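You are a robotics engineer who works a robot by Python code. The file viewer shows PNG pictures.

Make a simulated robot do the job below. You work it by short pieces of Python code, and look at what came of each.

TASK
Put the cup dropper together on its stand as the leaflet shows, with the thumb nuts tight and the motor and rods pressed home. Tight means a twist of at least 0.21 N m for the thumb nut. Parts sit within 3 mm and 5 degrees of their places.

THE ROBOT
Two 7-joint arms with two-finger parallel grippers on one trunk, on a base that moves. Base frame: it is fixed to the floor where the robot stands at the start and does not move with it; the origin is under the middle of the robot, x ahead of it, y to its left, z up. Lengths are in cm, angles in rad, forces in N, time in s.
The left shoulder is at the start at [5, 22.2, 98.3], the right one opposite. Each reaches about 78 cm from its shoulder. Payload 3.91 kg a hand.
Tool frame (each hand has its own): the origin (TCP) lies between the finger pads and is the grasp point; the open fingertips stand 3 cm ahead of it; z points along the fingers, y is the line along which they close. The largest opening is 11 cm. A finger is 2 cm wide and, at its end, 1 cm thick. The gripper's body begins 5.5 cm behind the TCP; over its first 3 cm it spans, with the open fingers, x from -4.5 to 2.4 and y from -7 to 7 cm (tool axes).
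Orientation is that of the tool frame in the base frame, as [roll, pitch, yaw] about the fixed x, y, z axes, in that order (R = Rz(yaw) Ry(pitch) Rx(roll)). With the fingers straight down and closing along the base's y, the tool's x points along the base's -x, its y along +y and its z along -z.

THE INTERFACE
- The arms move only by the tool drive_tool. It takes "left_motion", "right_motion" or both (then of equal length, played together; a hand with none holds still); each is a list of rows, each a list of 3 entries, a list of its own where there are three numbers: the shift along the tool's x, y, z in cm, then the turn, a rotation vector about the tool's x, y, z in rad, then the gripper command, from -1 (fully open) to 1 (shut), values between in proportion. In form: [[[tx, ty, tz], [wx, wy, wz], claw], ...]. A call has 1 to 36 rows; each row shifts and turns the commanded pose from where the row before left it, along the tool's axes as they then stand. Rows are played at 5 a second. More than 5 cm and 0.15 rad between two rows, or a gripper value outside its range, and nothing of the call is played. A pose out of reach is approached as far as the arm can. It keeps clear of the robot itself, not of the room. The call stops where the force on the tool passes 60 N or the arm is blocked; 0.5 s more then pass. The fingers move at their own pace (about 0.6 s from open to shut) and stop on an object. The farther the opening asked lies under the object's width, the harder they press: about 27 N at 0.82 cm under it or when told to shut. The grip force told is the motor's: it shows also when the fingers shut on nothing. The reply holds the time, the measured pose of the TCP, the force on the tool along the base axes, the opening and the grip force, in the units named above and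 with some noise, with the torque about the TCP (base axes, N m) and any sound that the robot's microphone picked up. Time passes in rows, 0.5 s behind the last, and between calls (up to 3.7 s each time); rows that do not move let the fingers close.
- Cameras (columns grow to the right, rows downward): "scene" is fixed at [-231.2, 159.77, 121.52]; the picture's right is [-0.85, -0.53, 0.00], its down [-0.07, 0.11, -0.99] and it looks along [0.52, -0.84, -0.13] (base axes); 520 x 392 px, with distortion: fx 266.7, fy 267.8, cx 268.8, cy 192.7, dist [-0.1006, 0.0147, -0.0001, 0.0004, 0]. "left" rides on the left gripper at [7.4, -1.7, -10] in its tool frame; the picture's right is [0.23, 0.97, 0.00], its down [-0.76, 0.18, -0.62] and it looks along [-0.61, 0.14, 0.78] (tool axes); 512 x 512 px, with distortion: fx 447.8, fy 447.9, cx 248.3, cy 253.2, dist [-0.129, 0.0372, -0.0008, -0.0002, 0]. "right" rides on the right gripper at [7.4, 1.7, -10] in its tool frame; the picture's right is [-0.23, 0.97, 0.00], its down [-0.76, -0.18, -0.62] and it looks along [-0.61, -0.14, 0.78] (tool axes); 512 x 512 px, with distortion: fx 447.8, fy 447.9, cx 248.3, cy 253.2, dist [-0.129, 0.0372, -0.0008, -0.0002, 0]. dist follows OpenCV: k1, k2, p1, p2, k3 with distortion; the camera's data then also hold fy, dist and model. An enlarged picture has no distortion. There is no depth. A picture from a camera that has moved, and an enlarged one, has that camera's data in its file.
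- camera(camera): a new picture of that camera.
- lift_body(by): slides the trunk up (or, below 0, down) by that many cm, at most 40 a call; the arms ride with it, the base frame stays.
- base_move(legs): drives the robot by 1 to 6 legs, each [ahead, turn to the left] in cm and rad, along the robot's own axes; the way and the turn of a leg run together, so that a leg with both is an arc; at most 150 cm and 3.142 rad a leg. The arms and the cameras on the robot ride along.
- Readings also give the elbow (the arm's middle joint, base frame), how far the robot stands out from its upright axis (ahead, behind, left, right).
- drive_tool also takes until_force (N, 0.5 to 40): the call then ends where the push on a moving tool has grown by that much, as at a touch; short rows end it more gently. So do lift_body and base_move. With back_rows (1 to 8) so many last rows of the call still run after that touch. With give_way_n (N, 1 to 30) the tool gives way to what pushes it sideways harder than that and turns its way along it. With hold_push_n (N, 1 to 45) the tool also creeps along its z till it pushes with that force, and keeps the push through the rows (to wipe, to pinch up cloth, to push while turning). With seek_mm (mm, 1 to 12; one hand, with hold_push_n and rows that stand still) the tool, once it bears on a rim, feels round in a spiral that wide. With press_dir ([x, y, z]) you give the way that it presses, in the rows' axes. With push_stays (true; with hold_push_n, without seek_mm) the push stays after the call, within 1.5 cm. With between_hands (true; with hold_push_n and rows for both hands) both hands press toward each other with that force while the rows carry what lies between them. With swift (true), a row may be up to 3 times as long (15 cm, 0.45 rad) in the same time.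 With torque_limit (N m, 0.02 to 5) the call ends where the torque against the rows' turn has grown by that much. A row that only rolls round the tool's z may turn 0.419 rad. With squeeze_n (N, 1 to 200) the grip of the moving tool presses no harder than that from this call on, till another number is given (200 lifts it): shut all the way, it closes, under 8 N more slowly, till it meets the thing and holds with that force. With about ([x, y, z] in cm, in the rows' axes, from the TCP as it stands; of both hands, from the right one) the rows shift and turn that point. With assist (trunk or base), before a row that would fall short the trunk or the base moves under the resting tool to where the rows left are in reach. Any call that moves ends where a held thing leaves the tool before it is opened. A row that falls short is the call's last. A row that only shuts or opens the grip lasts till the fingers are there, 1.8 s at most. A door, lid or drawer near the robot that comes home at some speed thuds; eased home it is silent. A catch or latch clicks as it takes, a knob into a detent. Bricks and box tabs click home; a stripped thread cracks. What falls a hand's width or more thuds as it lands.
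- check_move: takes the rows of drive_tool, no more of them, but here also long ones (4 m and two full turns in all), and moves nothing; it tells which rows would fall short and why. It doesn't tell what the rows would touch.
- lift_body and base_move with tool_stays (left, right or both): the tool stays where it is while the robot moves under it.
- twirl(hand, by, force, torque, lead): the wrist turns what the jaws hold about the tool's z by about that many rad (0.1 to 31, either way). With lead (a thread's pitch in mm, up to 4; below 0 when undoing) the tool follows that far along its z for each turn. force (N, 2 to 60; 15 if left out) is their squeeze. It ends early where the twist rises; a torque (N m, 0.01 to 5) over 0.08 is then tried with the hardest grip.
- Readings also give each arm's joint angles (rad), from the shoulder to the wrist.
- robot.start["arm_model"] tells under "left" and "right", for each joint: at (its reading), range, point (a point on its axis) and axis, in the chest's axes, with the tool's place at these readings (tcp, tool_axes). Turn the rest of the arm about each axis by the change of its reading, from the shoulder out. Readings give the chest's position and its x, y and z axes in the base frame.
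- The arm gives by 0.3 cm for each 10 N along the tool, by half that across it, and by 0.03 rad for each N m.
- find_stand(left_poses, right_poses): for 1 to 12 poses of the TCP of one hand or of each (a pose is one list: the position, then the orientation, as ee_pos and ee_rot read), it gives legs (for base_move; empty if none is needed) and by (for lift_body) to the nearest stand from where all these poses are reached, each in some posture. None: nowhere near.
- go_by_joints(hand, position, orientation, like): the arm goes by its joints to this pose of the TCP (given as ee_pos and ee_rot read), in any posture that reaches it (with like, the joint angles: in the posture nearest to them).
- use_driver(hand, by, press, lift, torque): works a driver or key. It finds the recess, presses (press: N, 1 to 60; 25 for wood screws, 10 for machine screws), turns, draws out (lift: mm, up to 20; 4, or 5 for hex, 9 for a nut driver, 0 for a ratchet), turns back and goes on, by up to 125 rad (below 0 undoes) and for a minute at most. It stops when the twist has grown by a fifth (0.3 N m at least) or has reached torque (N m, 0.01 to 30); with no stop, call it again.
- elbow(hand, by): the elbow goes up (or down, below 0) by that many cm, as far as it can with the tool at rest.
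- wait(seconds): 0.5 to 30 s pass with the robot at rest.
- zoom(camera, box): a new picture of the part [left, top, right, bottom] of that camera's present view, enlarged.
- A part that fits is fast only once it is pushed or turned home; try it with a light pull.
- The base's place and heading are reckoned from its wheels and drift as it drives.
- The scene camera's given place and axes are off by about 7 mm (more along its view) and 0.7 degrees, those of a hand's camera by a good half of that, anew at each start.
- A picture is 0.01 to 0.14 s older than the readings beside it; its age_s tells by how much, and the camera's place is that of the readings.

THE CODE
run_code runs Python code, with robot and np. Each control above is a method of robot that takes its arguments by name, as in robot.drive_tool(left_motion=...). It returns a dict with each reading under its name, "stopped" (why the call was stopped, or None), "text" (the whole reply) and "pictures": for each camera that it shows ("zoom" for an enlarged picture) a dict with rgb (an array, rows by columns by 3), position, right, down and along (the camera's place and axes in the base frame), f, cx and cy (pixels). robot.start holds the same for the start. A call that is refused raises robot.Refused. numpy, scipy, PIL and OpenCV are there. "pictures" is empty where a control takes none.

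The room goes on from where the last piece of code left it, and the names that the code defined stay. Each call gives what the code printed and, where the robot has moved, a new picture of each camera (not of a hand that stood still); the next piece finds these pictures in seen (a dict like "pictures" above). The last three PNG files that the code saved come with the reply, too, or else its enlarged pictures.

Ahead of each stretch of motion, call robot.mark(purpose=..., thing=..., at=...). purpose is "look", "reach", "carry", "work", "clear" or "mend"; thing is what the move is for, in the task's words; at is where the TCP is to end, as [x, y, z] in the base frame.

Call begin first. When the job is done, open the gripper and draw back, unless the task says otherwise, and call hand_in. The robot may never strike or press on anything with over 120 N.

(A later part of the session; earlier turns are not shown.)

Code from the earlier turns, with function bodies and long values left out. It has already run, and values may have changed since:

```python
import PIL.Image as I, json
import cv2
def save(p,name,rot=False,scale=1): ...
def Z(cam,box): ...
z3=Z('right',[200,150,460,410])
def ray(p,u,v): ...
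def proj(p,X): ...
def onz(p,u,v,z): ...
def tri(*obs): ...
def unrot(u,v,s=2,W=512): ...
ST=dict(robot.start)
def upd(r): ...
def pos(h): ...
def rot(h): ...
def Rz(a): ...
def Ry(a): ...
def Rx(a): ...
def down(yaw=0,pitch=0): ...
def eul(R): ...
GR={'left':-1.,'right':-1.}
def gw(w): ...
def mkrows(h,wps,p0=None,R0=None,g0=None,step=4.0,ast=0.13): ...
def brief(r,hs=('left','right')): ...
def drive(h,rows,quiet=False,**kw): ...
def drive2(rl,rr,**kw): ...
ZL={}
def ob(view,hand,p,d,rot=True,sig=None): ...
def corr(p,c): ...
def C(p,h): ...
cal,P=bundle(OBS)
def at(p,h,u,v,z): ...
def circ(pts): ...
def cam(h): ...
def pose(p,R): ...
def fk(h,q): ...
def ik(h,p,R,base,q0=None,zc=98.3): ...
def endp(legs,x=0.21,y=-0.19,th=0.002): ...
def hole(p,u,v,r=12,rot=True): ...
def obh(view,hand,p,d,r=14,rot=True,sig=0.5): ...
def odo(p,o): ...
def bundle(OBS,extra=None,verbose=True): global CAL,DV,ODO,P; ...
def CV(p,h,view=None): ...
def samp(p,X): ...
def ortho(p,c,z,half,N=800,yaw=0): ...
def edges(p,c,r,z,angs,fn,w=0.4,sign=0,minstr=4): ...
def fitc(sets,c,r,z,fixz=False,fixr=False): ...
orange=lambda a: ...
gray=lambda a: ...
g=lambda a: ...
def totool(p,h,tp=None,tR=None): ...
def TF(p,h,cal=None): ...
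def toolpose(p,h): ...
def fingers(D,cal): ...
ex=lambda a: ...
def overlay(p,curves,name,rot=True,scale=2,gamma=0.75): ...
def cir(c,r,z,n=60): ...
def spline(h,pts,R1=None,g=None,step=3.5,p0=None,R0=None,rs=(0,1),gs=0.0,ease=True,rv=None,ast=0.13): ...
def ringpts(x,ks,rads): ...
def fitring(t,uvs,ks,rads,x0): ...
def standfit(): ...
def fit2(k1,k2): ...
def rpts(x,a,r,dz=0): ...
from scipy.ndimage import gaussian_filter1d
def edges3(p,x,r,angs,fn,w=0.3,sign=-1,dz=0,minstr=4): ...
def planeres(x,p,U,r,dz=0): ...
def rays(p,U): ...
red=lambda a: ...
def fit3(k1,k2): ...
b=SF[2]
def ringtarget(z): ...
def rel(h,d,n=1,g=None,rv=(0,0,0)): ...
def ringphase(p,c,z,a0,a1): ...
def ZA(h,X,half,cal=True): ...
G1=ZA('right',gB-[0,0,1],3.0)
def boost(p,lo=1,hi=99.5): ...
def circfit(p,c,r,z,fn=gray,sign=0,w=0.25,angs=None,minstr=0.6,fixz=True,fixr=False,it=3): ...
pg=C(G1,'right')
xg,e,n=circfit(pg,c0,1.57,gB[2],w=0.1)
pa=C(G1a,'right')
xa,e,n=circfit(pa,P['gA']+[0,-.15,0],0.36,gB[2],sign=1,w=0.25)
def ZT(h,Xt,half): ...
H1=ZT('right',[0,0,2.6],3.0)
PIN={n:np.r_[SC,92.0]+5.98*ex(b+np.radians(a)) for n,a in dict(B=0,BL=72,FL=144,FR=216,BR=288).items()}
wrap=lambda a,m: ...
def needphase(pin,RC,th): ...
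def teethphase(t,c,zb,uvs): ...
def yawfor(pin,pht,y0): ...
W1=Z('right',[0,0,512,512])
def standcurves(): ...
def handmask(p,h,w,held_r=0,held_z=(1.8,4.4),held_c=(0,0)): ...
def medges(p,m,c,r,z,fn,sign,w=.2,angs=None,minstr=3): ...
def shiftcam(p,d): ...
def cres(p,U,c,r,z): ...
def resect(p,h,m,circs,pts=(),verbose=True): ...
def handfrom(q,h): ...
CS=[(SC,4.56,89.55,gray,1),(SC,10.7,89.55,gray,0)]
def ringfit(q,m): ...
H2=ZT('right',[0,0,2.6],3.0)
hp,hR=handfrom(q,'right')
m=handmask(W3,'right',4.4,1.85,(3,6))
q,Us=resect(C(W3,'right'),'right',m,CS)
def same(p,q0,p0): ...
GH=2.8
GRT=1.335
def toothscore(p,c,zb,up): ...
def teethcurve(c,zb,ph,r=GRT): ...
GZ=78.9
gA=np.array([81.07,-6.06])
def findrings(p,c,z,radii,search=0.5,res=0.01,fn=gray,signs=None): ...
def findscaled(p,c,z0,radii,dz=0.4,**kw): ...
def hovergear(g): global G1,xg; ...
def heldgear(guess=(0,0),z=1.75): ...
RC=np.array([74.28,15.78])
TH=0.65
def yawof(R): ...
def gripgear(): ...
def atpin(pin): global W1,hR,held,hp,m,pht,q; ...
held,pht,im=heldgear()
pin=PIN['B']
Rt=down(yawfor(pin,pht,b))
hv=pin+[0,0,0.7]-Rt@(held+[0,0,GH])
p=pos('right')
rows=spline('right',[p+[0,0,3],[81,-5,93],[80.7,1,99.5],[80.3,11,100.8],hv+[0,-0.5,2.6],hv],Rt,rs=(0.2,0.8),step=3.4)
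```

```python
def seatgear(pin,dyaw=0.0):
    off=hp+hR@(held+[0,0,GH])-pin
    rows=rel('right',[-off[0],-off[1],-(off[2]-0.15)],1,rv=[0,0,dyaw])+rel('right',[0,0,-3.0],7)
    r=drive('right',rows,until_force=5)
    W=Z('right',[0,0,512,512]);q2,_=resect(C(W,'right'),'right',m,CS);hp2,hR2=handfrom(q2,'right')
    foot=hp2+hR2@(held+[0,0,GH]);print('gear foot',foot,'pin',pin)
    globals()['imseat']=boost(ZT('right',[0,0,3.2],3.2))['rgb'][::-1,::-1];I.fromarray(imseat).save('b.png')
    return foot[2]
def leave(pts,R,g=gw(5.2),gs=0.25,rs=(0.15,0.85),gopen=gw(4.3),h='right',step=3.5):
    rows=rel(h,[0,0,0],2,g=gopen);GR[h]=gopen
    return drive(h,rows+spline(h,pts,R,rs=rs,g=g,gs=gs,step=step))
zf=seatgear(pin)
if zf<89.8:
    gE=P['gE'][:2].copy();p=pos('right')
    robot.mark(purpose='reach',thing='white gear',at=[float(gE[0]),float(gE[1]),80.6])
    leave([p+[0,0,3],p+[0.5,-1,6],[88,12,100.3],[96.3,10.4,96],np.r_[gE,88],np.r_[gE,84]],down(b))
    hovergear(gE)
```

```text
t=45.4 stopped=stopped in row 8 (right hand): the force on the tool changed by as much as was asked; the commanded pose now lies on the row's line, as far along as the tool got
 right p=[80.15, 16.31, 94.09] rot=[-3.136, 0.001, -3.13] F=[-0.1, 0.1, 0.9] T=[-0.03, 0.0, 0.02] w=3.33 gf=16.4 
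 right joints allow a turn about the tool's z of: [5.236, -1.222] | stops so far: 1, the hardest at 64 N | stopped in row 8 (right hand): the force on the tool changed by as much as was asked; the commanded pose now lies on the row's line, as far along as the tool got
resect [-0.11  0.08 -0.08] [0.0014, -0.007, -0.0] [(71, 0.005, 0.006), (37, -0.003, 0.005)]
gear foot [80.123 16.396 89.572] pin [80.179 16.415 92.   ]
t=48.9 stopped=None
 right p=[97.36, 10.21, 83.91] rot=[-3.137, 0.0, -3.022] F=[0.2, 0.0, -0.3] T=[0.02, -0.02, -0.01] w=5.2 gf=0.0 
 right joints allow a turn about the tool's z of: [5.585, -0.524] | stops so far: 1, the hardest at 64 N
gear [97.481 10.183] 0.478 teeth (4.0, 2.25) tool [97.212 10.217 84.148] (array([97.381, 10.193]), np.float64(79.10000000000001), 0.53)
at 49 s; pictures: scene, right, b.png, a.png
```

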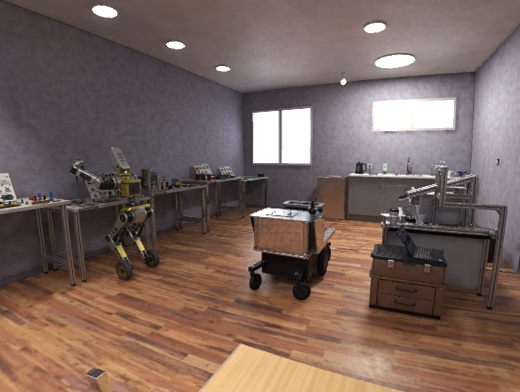

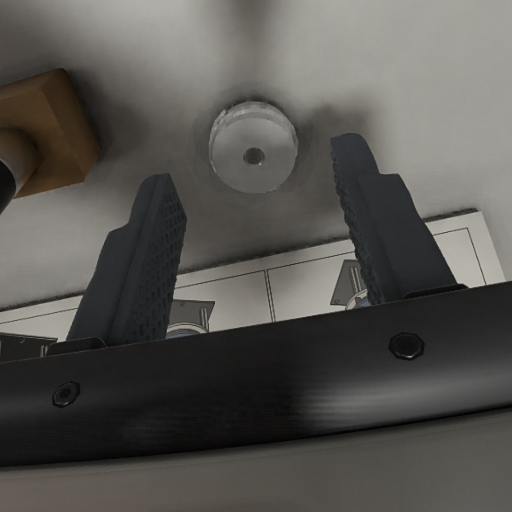

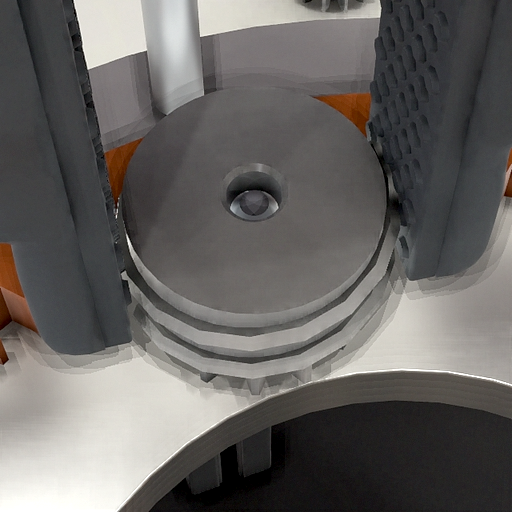

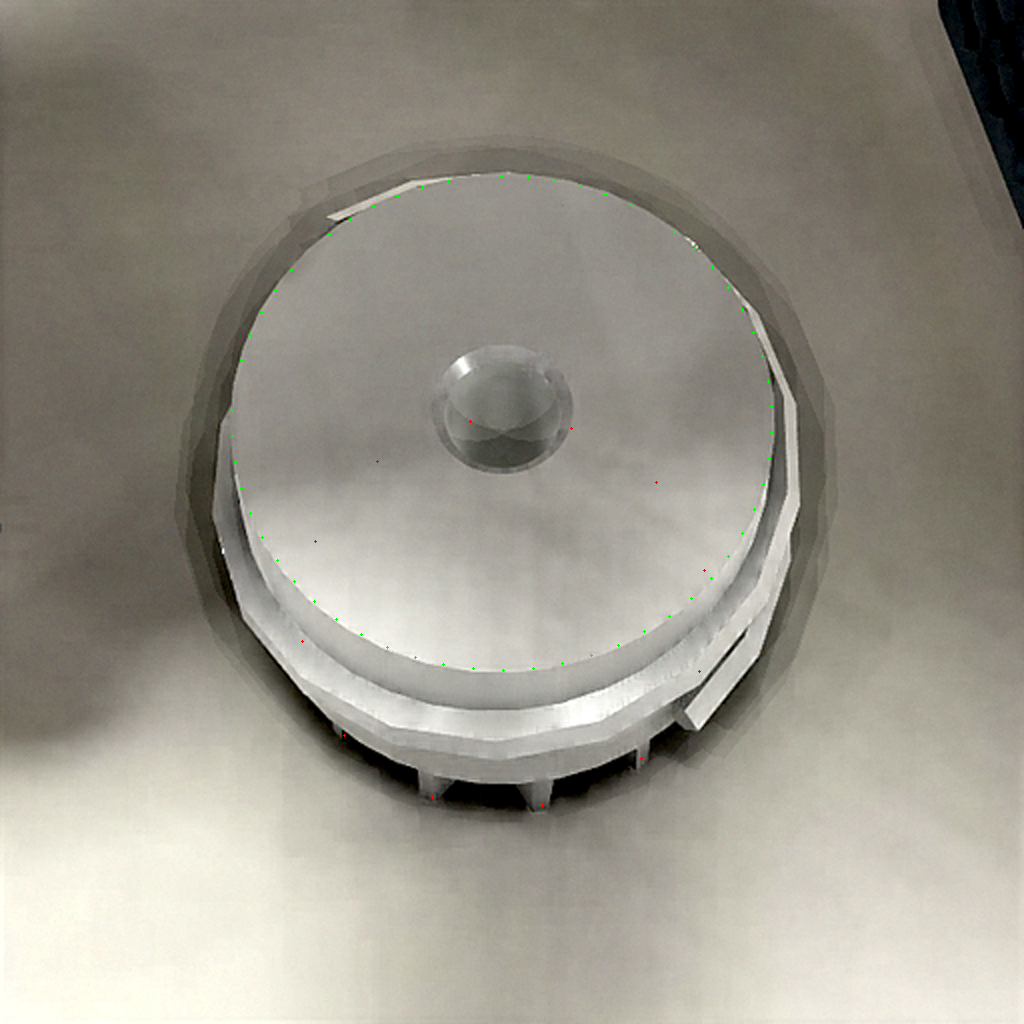

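```python
def hovergear(g):
    global xg,zg,G1
    G1=ZA('right',np.r_[g[:2],GZ-1],3.0);pg=C(G1,'right');tp,_=toolpose(G1,'right')
    xg,s=findrings(pg,g,GZ,[1.56,.405]);xg,zg,s=findscaled(pg,xg,GZ,[1.56,.405],search=.15);ph=toothscore(pg,xg,zg-GH,1)
    print('gear',xg,zg,s,'teeth',ph,'tool',tp)
    overlay(boost(pg),[(cir(xg,1.56,zg),(0,255,0)),(teethcurve(xg,zg-GH,ph[0]),(255,0,0))],'a.png',gamma=1)
def gripgear():
    tp,tR=toolpose(G1,'right')
    d=np.r_[xg[:2],zg]-(tp+tR@[0,0,1.75]);g=gw(4.8)
    rows=rel('right',d*[1,1,0.5],1,g=g)+rel('right',d*[0,0,0.35],1,g=g)+rel('right',d*[0,0,0.15],1,g=g)+rel('right',[0,0,0],1,g=1.0)
    r=drive('right',rows);assert 3.1<ST['right_gripper_width']<3.6
xg=np.array([97.381,10.193]);zg=79.1
gripgear()
held,pht,im=heldgear()
pin=PIN['BL'];Rt=down(yawfor(pin,pht,b));hv=pin+[0,0,0.7]-Rt@(held+[0,0,GH]);print(hv,yawof(Rt))
p=pos('right')
rows=spline('right',[p+[0,0,3],[97,10.4,92],[94,12,100],[86,16,101.8],[78,20.3,101],hv+[0,0,2],hv],Rt,rs=(0.2,0.8),step=3.5)
print(robot.check_move(right_motion=rows)['text'])
robot.mark(purpose='carry',thing='white gear',at=(hv-[0,0,3.15]).tolist())
r=drive('right',rows);atpin(pin)
```

```text
t=50.6 stopped=None
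 right p=[97.7, 10.21, 80.66] rot=[3.139, -0.004, -3.023] F=[0.1, 0.3, -0.6] T=[0.02, -0.03, 0.01] w=3.41 gf=10.7 
 right joints allow a turn about the tool's z of: [5.585, -0.524] | stops so far: 1, the hardest at 64 N
held [0.08 0.02] 1.75 0.435 teeth (3.0, 2.58)
[75.475 21.567 97.25 ] 0.28531596053319047
every row is in reach
t=53.8 stopped=None
 right p=[75.29, 21.55, 97.04] rot=[-3.14, 0.003, -2.857] F=[-0.5, 0.2, 0.0] T=[0.03, 0.0, -0.01] w=3.38 gf=16.3 
 right joints allow a turn about the tool's z of: [5.585, -1.222] | stops so far: 1, the hardest at 64 N
held [0.07 0.01] 1.75 0.501 teeth (3.25, 3.35)
resect [ 0.02 -0.17 -0.06] [-0.0002, -0.0001, -0.0001] [(104, 0.006, 0.006), (40, -0.001, 0.008)]
reading [75.29 21.55 97.04] fit [75.242 21.512 97.161] gear foot - pin top [-0.215 -0.065  0.611] ring (array([74.246, 15.662]), [(90, 0.16, 15), (300, 1.68, 18), (330, 1.48, 21)])
teeth now 13.004604060943933 needed 13.347400366272979
at 54 s; pictures: scene, right, a.png
```

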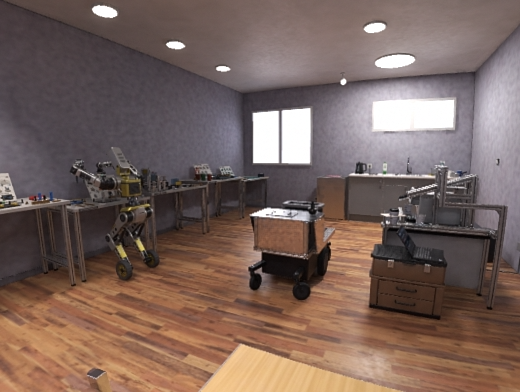

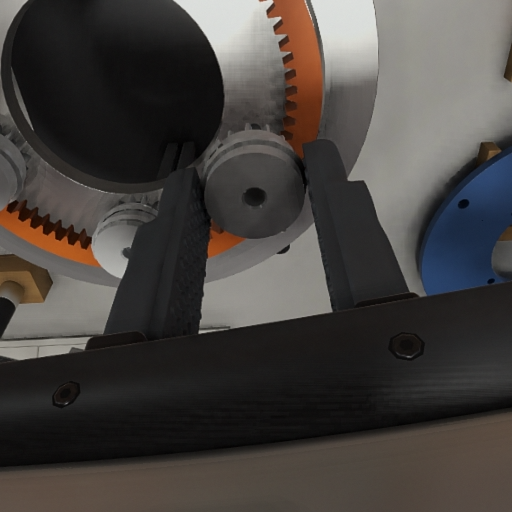

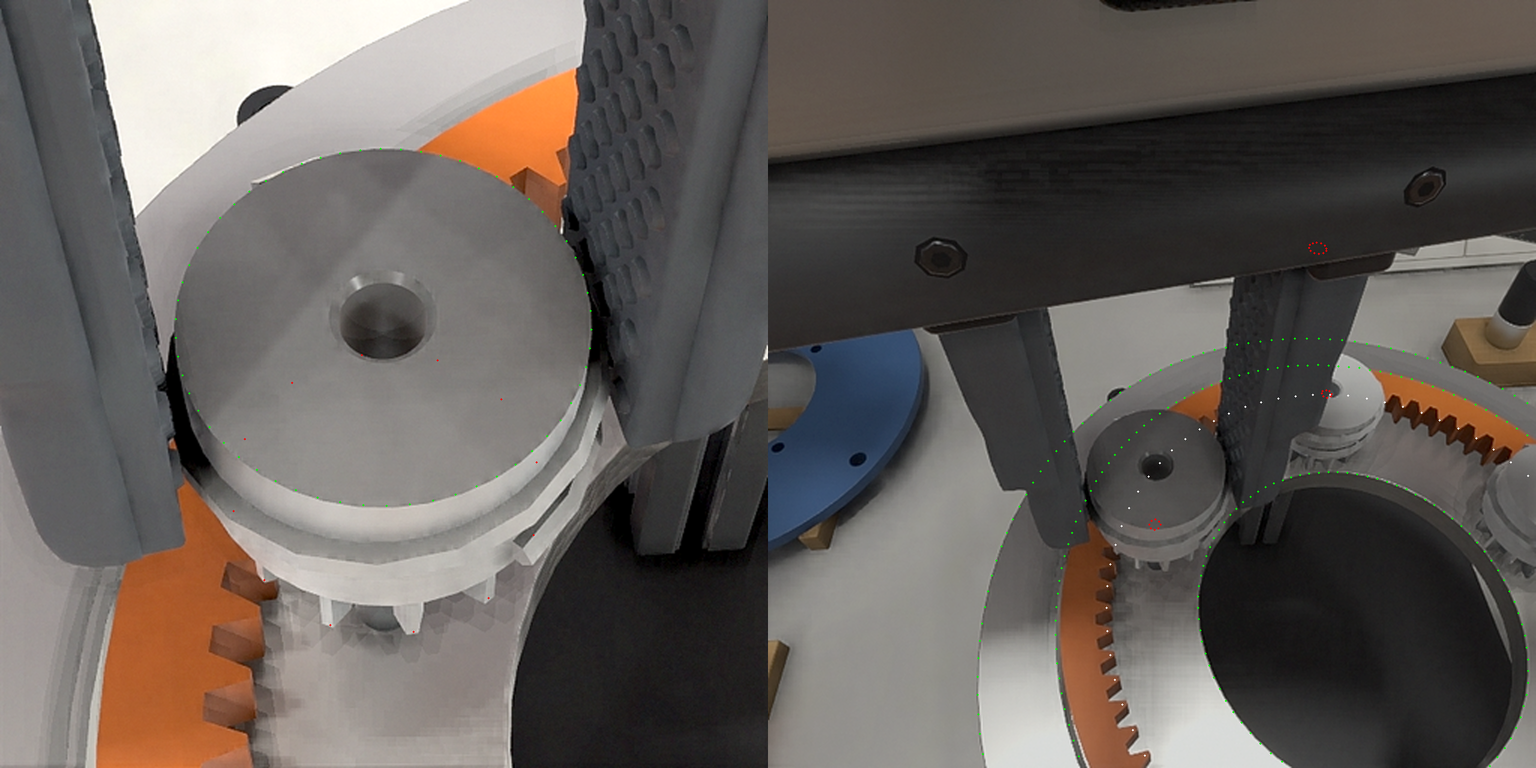

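```python
gC=onz(CV(ZL['R_g'],'right','R1'),*unrot(578,341),78.9)[:2];print(gC)
zf=seatgear(pin,np.radians(-1))
if zf<89.8:
    p=pos('right')
    robot.mark(purpose='reach',thing='white gear',at=[float(gC[0]),float(gC[1]),80.6])
    leave([p+[0,0,3],p+[1,-2,5.8],[81,5,100],[86.5,-14,95],np.r_[gC,87.5],np.r_[gC,84]],down(b-0.2),step=3.8)
    hovergear(gC)
```

```text
[ 88.37  -19.853]
t=56.1 stopped=stopped in row 8 (right hand): the force on the tool changed by as much as was asked; the commanded pose now lies on the row's line, as far along as the tool got
 right p=[75.42, 21.6, 93.99] rot=[-3.139, 0.002, -2.875] F=[0.3, -0.3, 0.7] T=[0.02, 0.0, 0.01] w=3.38 gf=16.0 
 right joints allow a turn about the tool's z of: [5.585, -1.222] | stops so far: 1, the hardest at 64 N | stopped in row 8 (right hand): the force on the tool changed by as much as was asked; the commanded pose now lies on the row's line, as far along as the tool got
resect [ 0.07 -0.15  0.07] [0.0029, 0.0016, -0.0001] [(61, 0.007, 0.007), (38, -0.002, 0.009)]
gear foot [75.408 21.588 89.572] pin [75.393 21.563 92.   ]
t=60.1 stopped=None
 right p=[88.4, -19.61, 84.05] rot=[3.141, 0.0, 3.064] F=[1.0, 0.2, -0.2] T=[-0.02, 0.0, 0.03] w=5.17 gf=0.1 
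 right joints allow a turn about the tool's z of: [5.411, -0.524] | stops so far: 1, the hardest at 64 N
gear [ 88.484 -19.817] 79.0 0.567 teeth (1.75, 2.77) tool [ 88.539 -19.512  84.156]
at 60 s; pictures: scene, right, b.png, a.png
```

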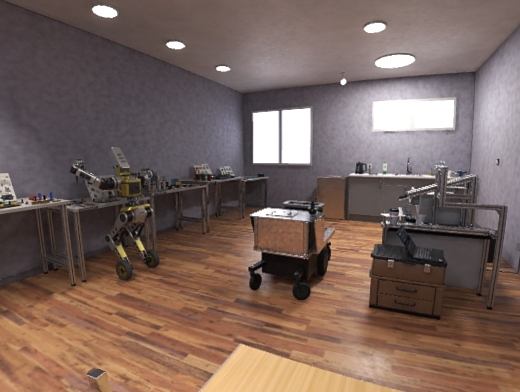

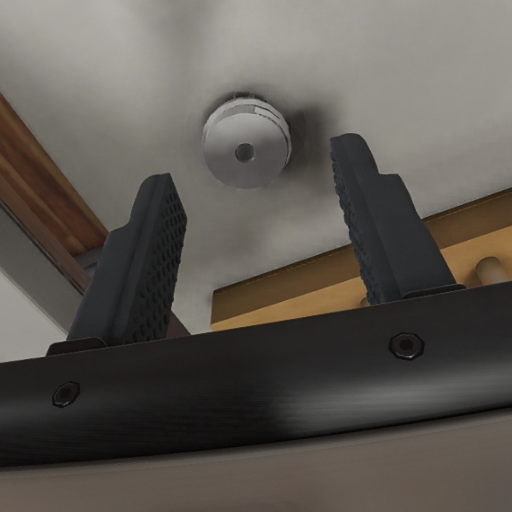

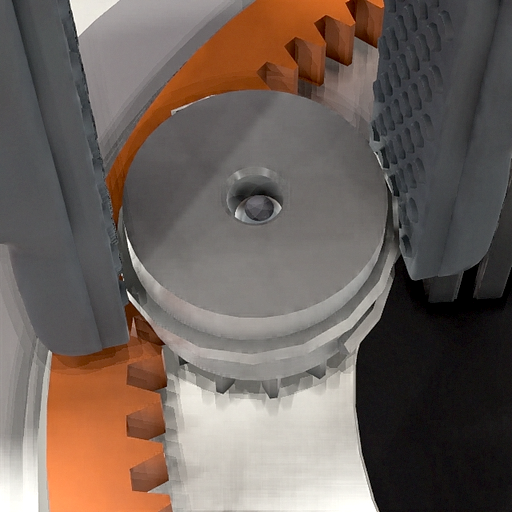

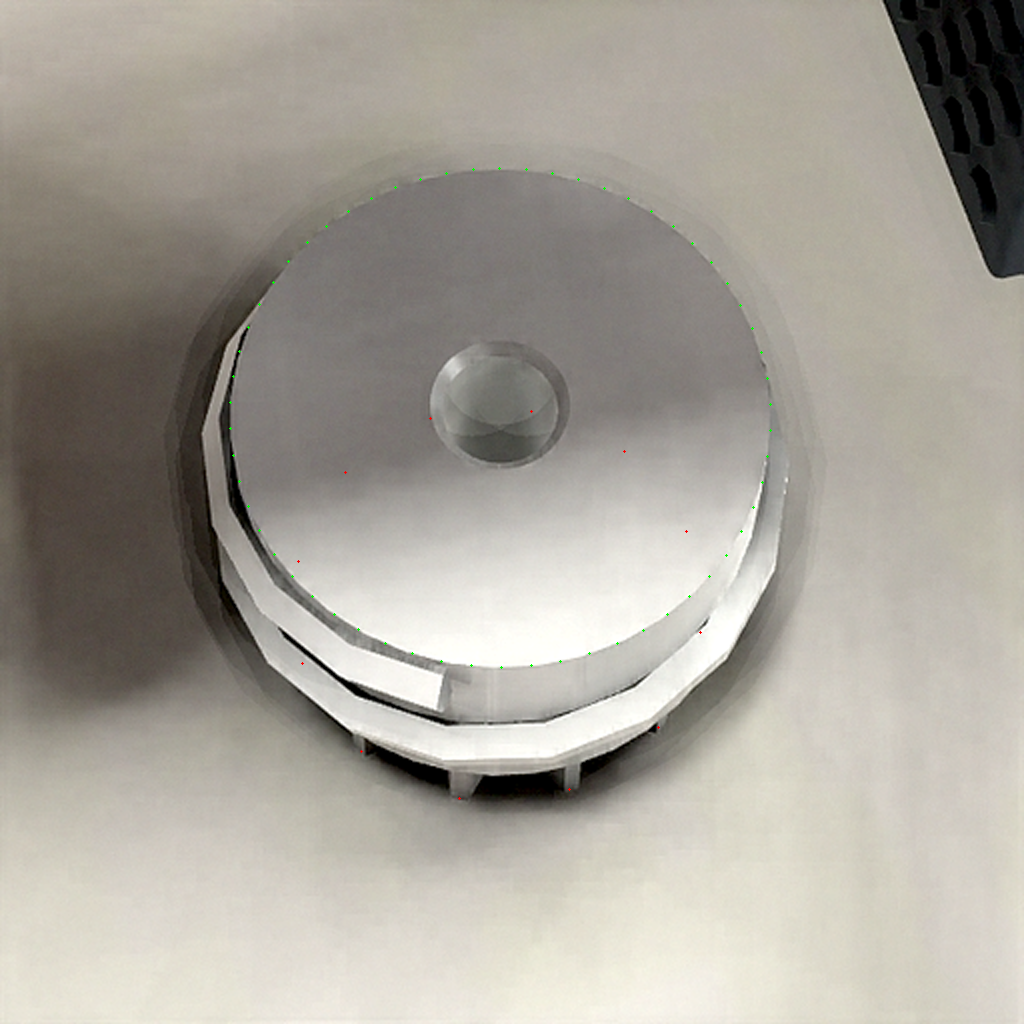

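```python
RC=np.array([74.26,15.73]);TH=0.65
gripgear()
held,pht,im=heldgear()
pin=PIN['FL'];Rt=down(yawfor(pin,pht,b-0.1));hv=pin+[0,0,0.7]-Rt@(held+[0,0,GH]);print(hv,yawof(Rt))
p=pos('right')
rows=spline('right',[p+[0,0,3],[86.5,-16,92],[81,-4,100.3],[74,10,101.6],hv+[0.8,-1.6,3.0],hv],Rt,rs=(0.2,0.8),step=3.7)
print(robot.check_move(right_motion=rows)['text'])
robot.mark(purpose='carry',thing='white gear',at=(hv-[0,0,3.15]).tolist())
r=drive('right',rows);atpin(pin)
```

```text
t=62.2 stopped=None
 right p=[88.41, -20.12, 80.66] rot=[3.141, -0.002, 3.064] F=[0.2, 0.5, -0.1] T=[0.01, 0.01, -0.01] w=3.36 gf=16.2 
 right joints allow a turn about the tool's z of: [5.411, -0.524] | stops so far: 1, the hardest at 64 N
held [0.04 0.02] 1.75 0.469 teeth (23.75, 2.8)
[69.059 18.586 97.25 ] 0.10836306876207628
every row is in reach
t=66.1 stopped=None
 right p=[69.18, 18.71, 97.25] rot=[3.14, 0.004, -3.038] F=[0.0, 0.0, 0.7] T=[0.03, 0.0, -0.01] w=3.35 gf=15.5 
 right joints allow a turn about the tool's z of: [5.236, -1.571] | stops so far: 1, the hardest at 64 N
held [0.03 0.02] 1.75 0.484 teeth (23.5, 3.88)
resect [ 0.06 -0.02 -0.07] [0.0015, -0.0024, -0.0001] [(74, 0.0, 0.01), (80, -0.001, 0.012)]
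reading [69.18 18.71 97.25] fit [69.108 18.702 97.277] gear foot - pin top [0.083 0.131 0.727] ring (array([74.368, 15.749]), [(150, 1.05, 15), (180, 0.68, 15), (210, 0.37, 6), (240, 0.23, 11), (270, 0.36, 18)])
teeth now 12.268064586019335 needed 12.458746495152894
at 66 s; pictures: scene, right, a.png
```

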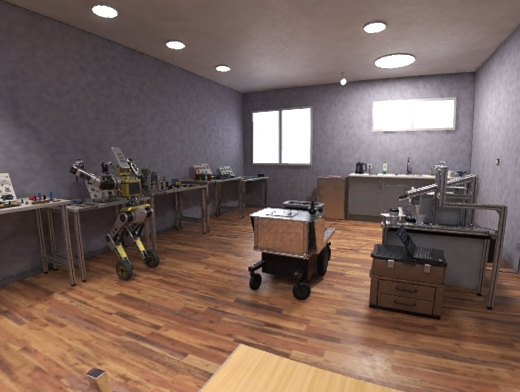

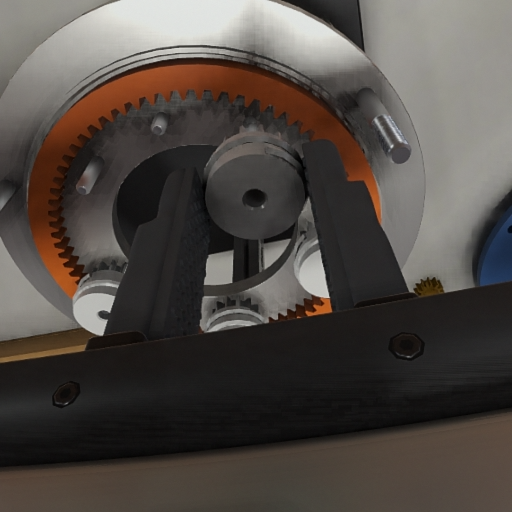

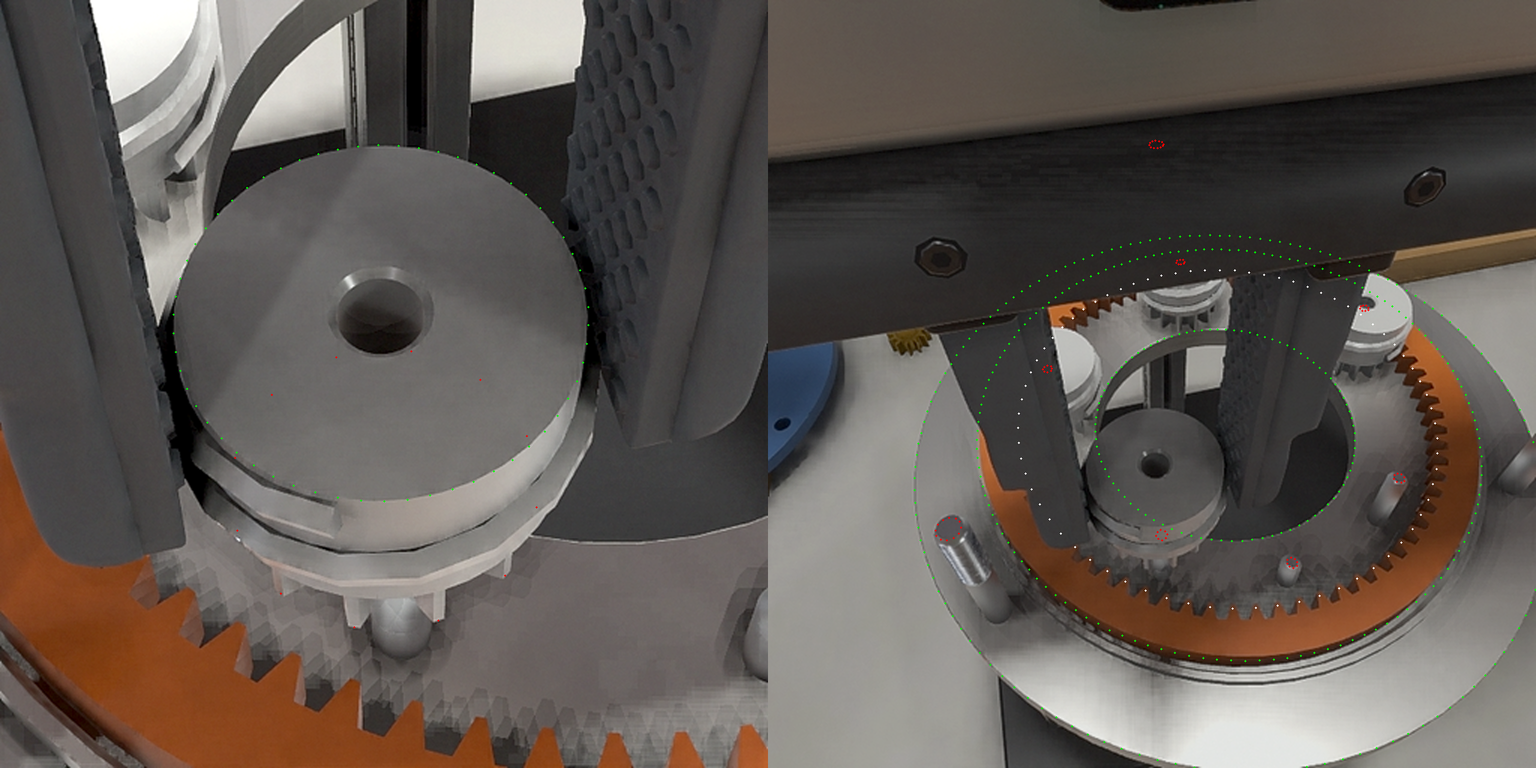

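```python
gD=P['gD'][:2].copy()
zf=seatgear(pin)
if zf<89.8:
    p=pos('right')
    robot.mark(purpose='reach',thing='white gear',at=[float(gD[0]),float(gD[1]),80.6])
    leave([p+[0,0,3],p+[0.3,-2,5.9],[70,4,100.2],[70,-14,96],np.r_[gD+[0,0.6],87.5],np.r_[gD,84]],down(b-0.15),step=3.8,gopen=gw(4.0),gs=0.3)
    hovergear(gD)
```

```text
t=68.3 stopped=stopped in row 8 (right hand): the force on the tool changed by as much as was asked; the commanded pose now lies on the row's line, as far along as the tool got
 right p=[68.94, 18.57, 94.1] rot=[3.14, 0.004, -3.038] F=[0.5, 0.3, 1.3] T=[0.03, 0.02, 0.03] w=3.35 gf=16.4 
 right joints allow a turn about the tool's z of: [5.411, -1.571] | stops so far: 1, the hardest at 64 N | stopped in row 8 (right hand): the force on the tool changed by as much as was asked; the commanded pose now lies on the row's line, as far along as the tool got
resect [ 0.07 -0.14 -0.03] [0.0001, -0.0022, -0.0003] [(37, -0.0, 0.008), (72, -0.001, 0.008)]
gear foot [69.029 18.595 89.629] pin [69.017 18.602 92.   ]
t=73.0 stopped=None
 right p=[70.01, -25.21, 84.08] rot=[-3.14, -0.001, 3.116] F=[-0.6, -0.3, -0.6] T=[-0.01, 0.0, -0.02] w=5.22 gf=0.1 
 right joints allow a turn about the tool's z of: [5.411, -0.349] | stops so far: 1, the hardest at 64 N
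gear [ 69.857 -25.186] 78.9 0.592 teeth (28.75, 3.59) tool [ 70.085 -25.188  84.078]
at 73 s; pictures: scene, right, b.png, a.png
```

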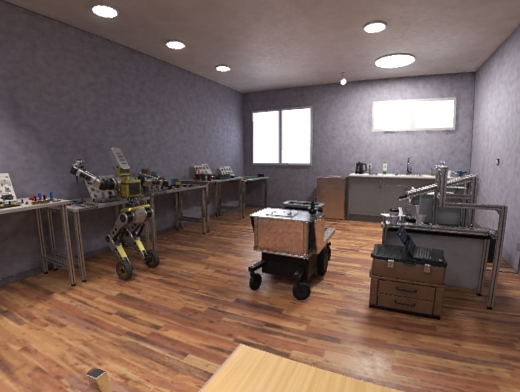

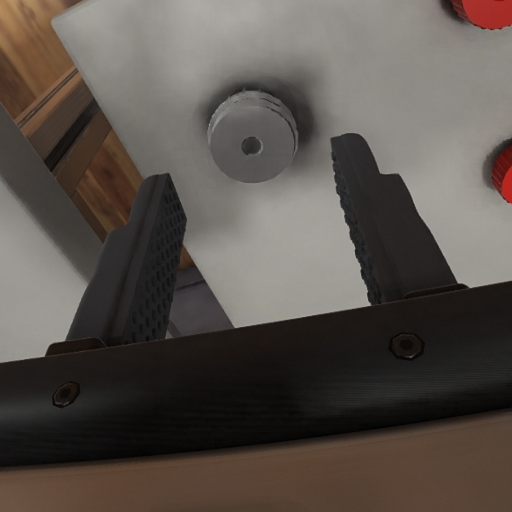

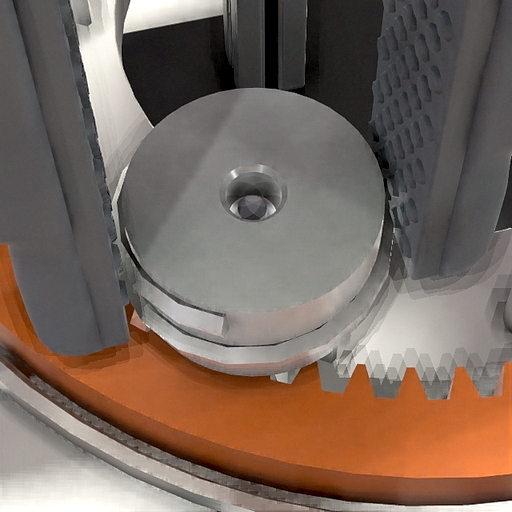

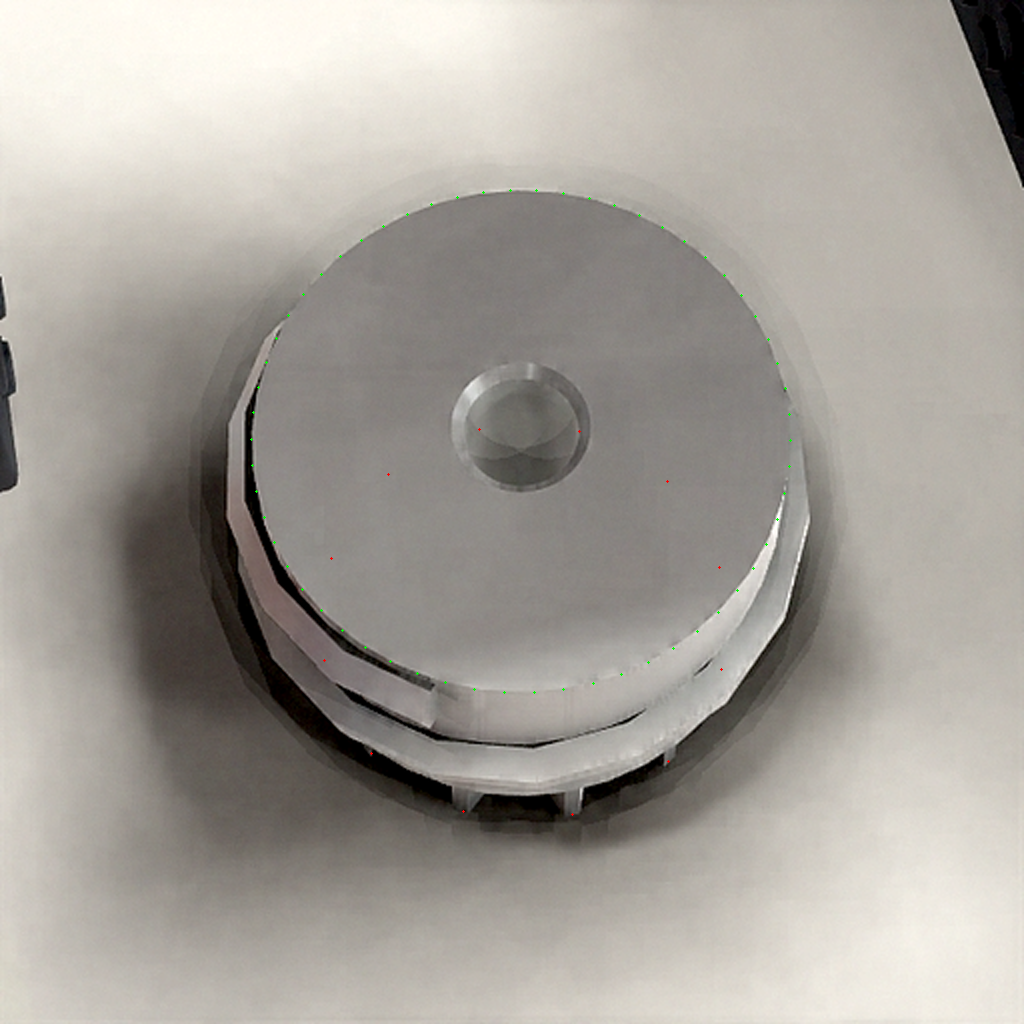

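```python
RC=np.array([74.33,15.74]);TH=0.65
gripgear()
held,pht,im=heldgear()
pin=PIN['FR'];Rt=down(yawfor(pin,pht,b));hv=pin+[0,0,0.7]-Rt@(held+[0,0,GH]);print(hv,yawof(Rt))
p=pos('right')
rows=spline('right',[p+[0,0,3],[70,-20,92],[70,-7,100.3],[70,5,102],hv+[0,-0.4,3.6],hv],Rt,rs=(0.2,0.8),step=3.6)
print(robot.check_move(right_motion=rows)['text'])
robot.mark(purpose='carry',thing='white gear',at=(hv-[0,0,3.15]).tolist())
r=drive('right',rows);atpin(pin)
```

```text
t=74.6 stopped=None
 right p=[69.91, -25.22, 80.61] rot=[-3.14, -0.001, 3.118] F=[-0.2, -0.8, -0.2] T=[-0.01, 0.02, -0.01] w=3.41 gf=11.2 
 right joints allow a turn about the tool's z of: [5.411, -0.349] | stops so far: 1, the hardest at 64 N
held [-0.051  0.017] 1.85 0.531 teeth (29.25, 2.8)
[69.818 11.593 97.35 ] 0.25861863680459973
every row is in reach
t=78.2 stopped=None
 right p=[69.8, 11.64, 97.55] rot=[3.14, 0.004, -2.886] F=[-0.2, 0.5, -0.4] T=[-0.01, -0.03, 0.04] w=3.41 gf=15.8 
 right joints allow a turn about the tool's z of: [5.411, -1.396] | stops so far: 1, the hardest at 64 N
held [-0.01  0.02] 1.75 0.426 teeth (0.25, 3.11)
resect [ 0.02 -0.   -0.06] [0.0012, -0.0001, -0.0001] [(72, 0.005, 0.011), (39, 0.0, 0.013)]
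reading [69.8  11.64 97.55] fit [69.918 11.765 97.526] gear foot - pin top [0.072 0.183 0.976] ring (array([74.379, 15.721]), [(60, 0.17, 2), (90, 1.09, 23), (120, 0.83, 8), (150, 0.83, 12), (180, 0.52, 19), (210, 0.25, 10), (300, 0.66, 10)])
teeth now 14.310346636220515 needed 15.567756392330267
at 78 s; pictures: scene, right, a.png
```

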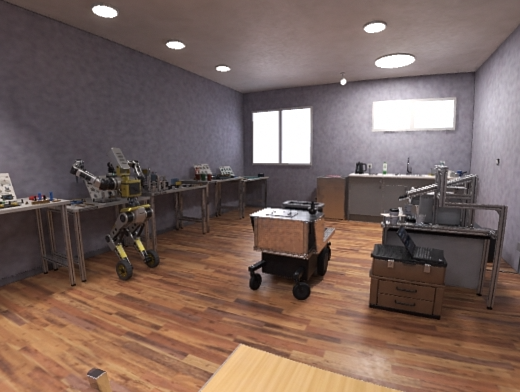

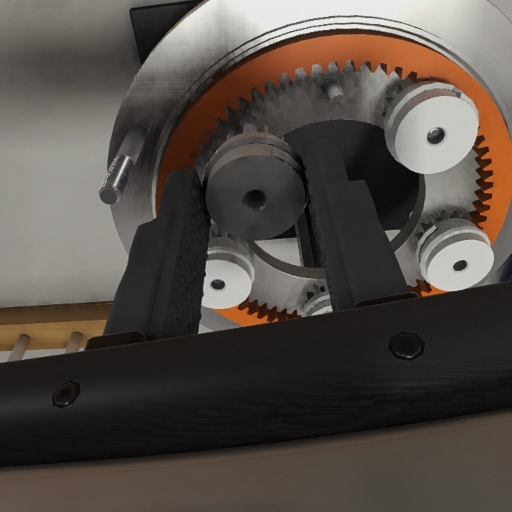

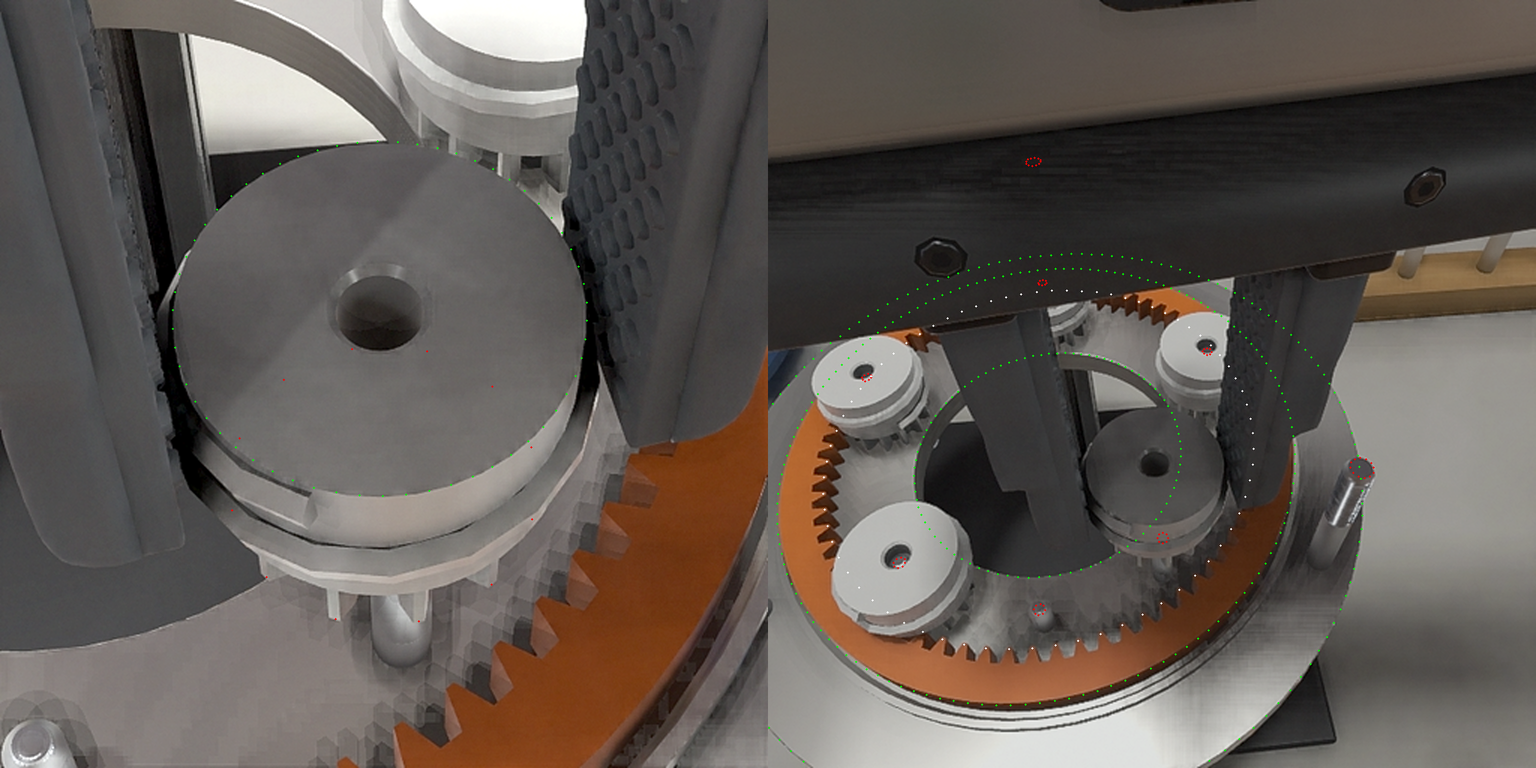

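```python
zf=seatgear(pin,np.radians(0.8))
s1=P['s1'][:2].copy();n3=onz(CV(z3,'right','R0'),*unrot(400,711),77.7);print(s1,n3)
p=pos('right')
for tg in (s1,n3[:2],P['n2'][:2]):
  for yw in (b,b-0.5):
    rows=spline('right',[p+[0,0,3],p+[0,-1.5,6],[68,0,100],np.r_[tg+[.5,0],92],np.r_[tg,80.0]],down(yw),step=3.8)
    print(tg,yw,robot.check_move(right_motion=rows)['text'])
```

```text
t=80.6 stopped=stopped in row 8 (right hand): the force on the tool changed by as much as was asked; the commanded pose now lies on the row's line, as far along as the tool got
 right p=[69.81, 11.46, 94.13] rot=[3.135, 0.011, -2.872] F=[1.4, 1.4, -0.4] T=[0.03, -0.06, 0.0] w=3.41 gf=15.3 
 right joints allow a turn about the tool's z of: [5.411, -1.396] | stops so far: 1, the hardest at 64 N | stopped in row 8 (right hand): the force on the tool changed by as much as was asked; the commanded pose now lies on the row's line, as far along as the tool got
resect [ 0.08  0.02 -0.07] [0.0009, -0.0011, -0.0] [(54, 0.005, 0.012), (35, -0.004, 0.016)]
gear foot [69.813 11.639 89.658] pin [69.863 11.623 92.   ]
[ 65.657 -11.085] [64.382 -3.734 77.7  ]
[ 65.657 -11.085] 0.12069002674972953 right hand would fall short: row 10, 11, 12, 13 (row 10: joint 4 at its end (1 is at the shoulder); short by 1.7 cm and 0.0 rad; the last pose is in reach with the trunk moved by -10.0 cm; with assist the robot looks for a place from which the rows are in reach)
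[ 65.657 -11.085] -0.3793099732502705 right hand would fall short: row 10, 11, 12, 13 (row 10: joint 4 at its end (1 is at the shoulder); short by 1.7 cm and 0.017 rad; the last pose is in reach with the trunk moved by -10.0 cm; with assist the robot looks for a place from which the rows are in reach)
[64.382 -3.734] 0.12069002674972953 right hand would fall short: row 9, 10, 11, 12 (row 9: joint 4 at its end (1 is at the shoulder); short by 2.5 cm and 0.017 rad; the last pose is in reach with the trunk moved by -15.0 cm; with assist the robot looks for a place from which the rows are in reach)
[64.382 -3.734] -0.3793099732502705 right hand would fall short: row 9, 10, 11, 12 (row 9: joint 4 at its end (1 is at the shoulder); short by 2.5 cm and 0.035 rad; the last pose is in reach with the trunk moved by -15.0 cm; with assist the robot looks for a place from which the rows are in reach)
[ 66.609 -15.426] 0.12069002674972953 right hand would fall short: row 12, 13 (row 12: joint 4 at its end (1 is at the shoulder); short by 1.3 cm and 0.0 rad; the last pose is in reach with the trunk moved by -10.0 cm; with assist the robot looks for a place from which the rows are in reach)
[ 66.609 -15.426] -0.3793099732502705 right hand would fall short: row 12, 13 (row 12: joint 4 at its end (1 is at the shoulder); short by 1.3 cm and 0.017 rad; the last pose is in reach with the trunk moved by -10.0 cm; with assist the robot looks for a place from which the rows are in reach)
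at 81 s; pictures: scene, right, b.png
```

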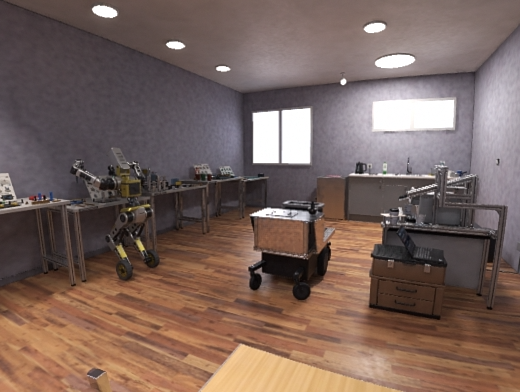

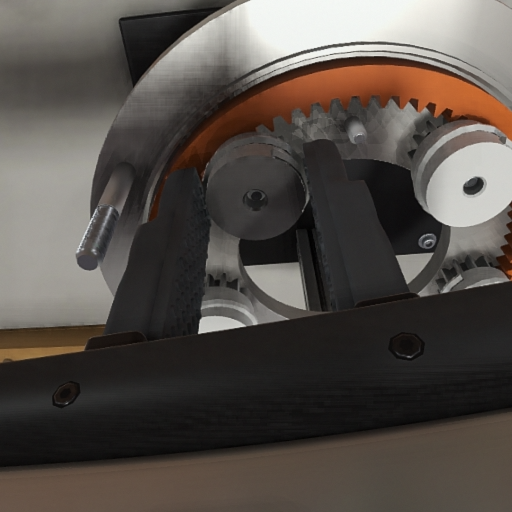

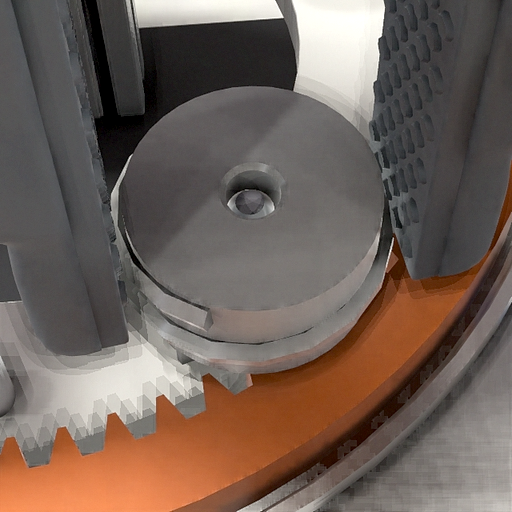

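```python
p=pos('right')
robot.mark(purpose='clear',thing='white gear',at=[70,2,101])
leave([p+[0,0,3],p+[0,-1.5,6.2],[70,3,101]],down(b+0.14),step=3.5,gopen=gw(4.0),g=gw(3.5),gs=0.5)
VA=Z('right',[0,0,512,512])
robot.mark(purpose='reach',thing='spacer',at=[67.9,-1.2,101])
r=upd(robot.base_move(legs=[[0,-0.14]]));brief(r);print(ST['robot x, y, heading'],ST['chest position'])
VB=Z('right',[0,0,512,512]);VBL=Z('left',[0,0,512,512])
I.fromarray(np.hstack([overlay(C(VA,'right'),standcurves(),None),overlay(C(VB,'right'),standcurves(),None)])).resize((1536,768),I.LANCZOS).save('a.png')
```

```text
t=82.6 stopped=None
 right p=[70.22, 3.08, 101.08] rot=[-3.139, -0.011, -2.879] F=[-0.3, 0.3, -0.5] T=[0.01, 0.03, 0.0] w=3.5 gf=0.1 
 right joints allow a turn about the tool's z of: [5.236, -1.222] | stops so far: 1, the hardest at 64 N
t=83.8 stopped=None
 left p=[87.37, 32.72, 101.19] rot=[3.136, -0.001, 2.923] F=[0.1, 0.3, 0.2] T=[-0.05, -0.02, -0.01] w=5.51 gf=0.1
 right p=[68.52, -1.13, 100.97] rot=[-3.139, -0.01, -3.017] F=[0.3, -0.3, 0.4] T=[0.01, -0.03, 0.02] w=3.5 gf=0.1 
 stops so far: 1, the hardest at 64 N
[38.78, 11.97, -0.011] [38.88, 11.82, 97.93]
at 84 s; pictures: scene, right, left, a.png
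```

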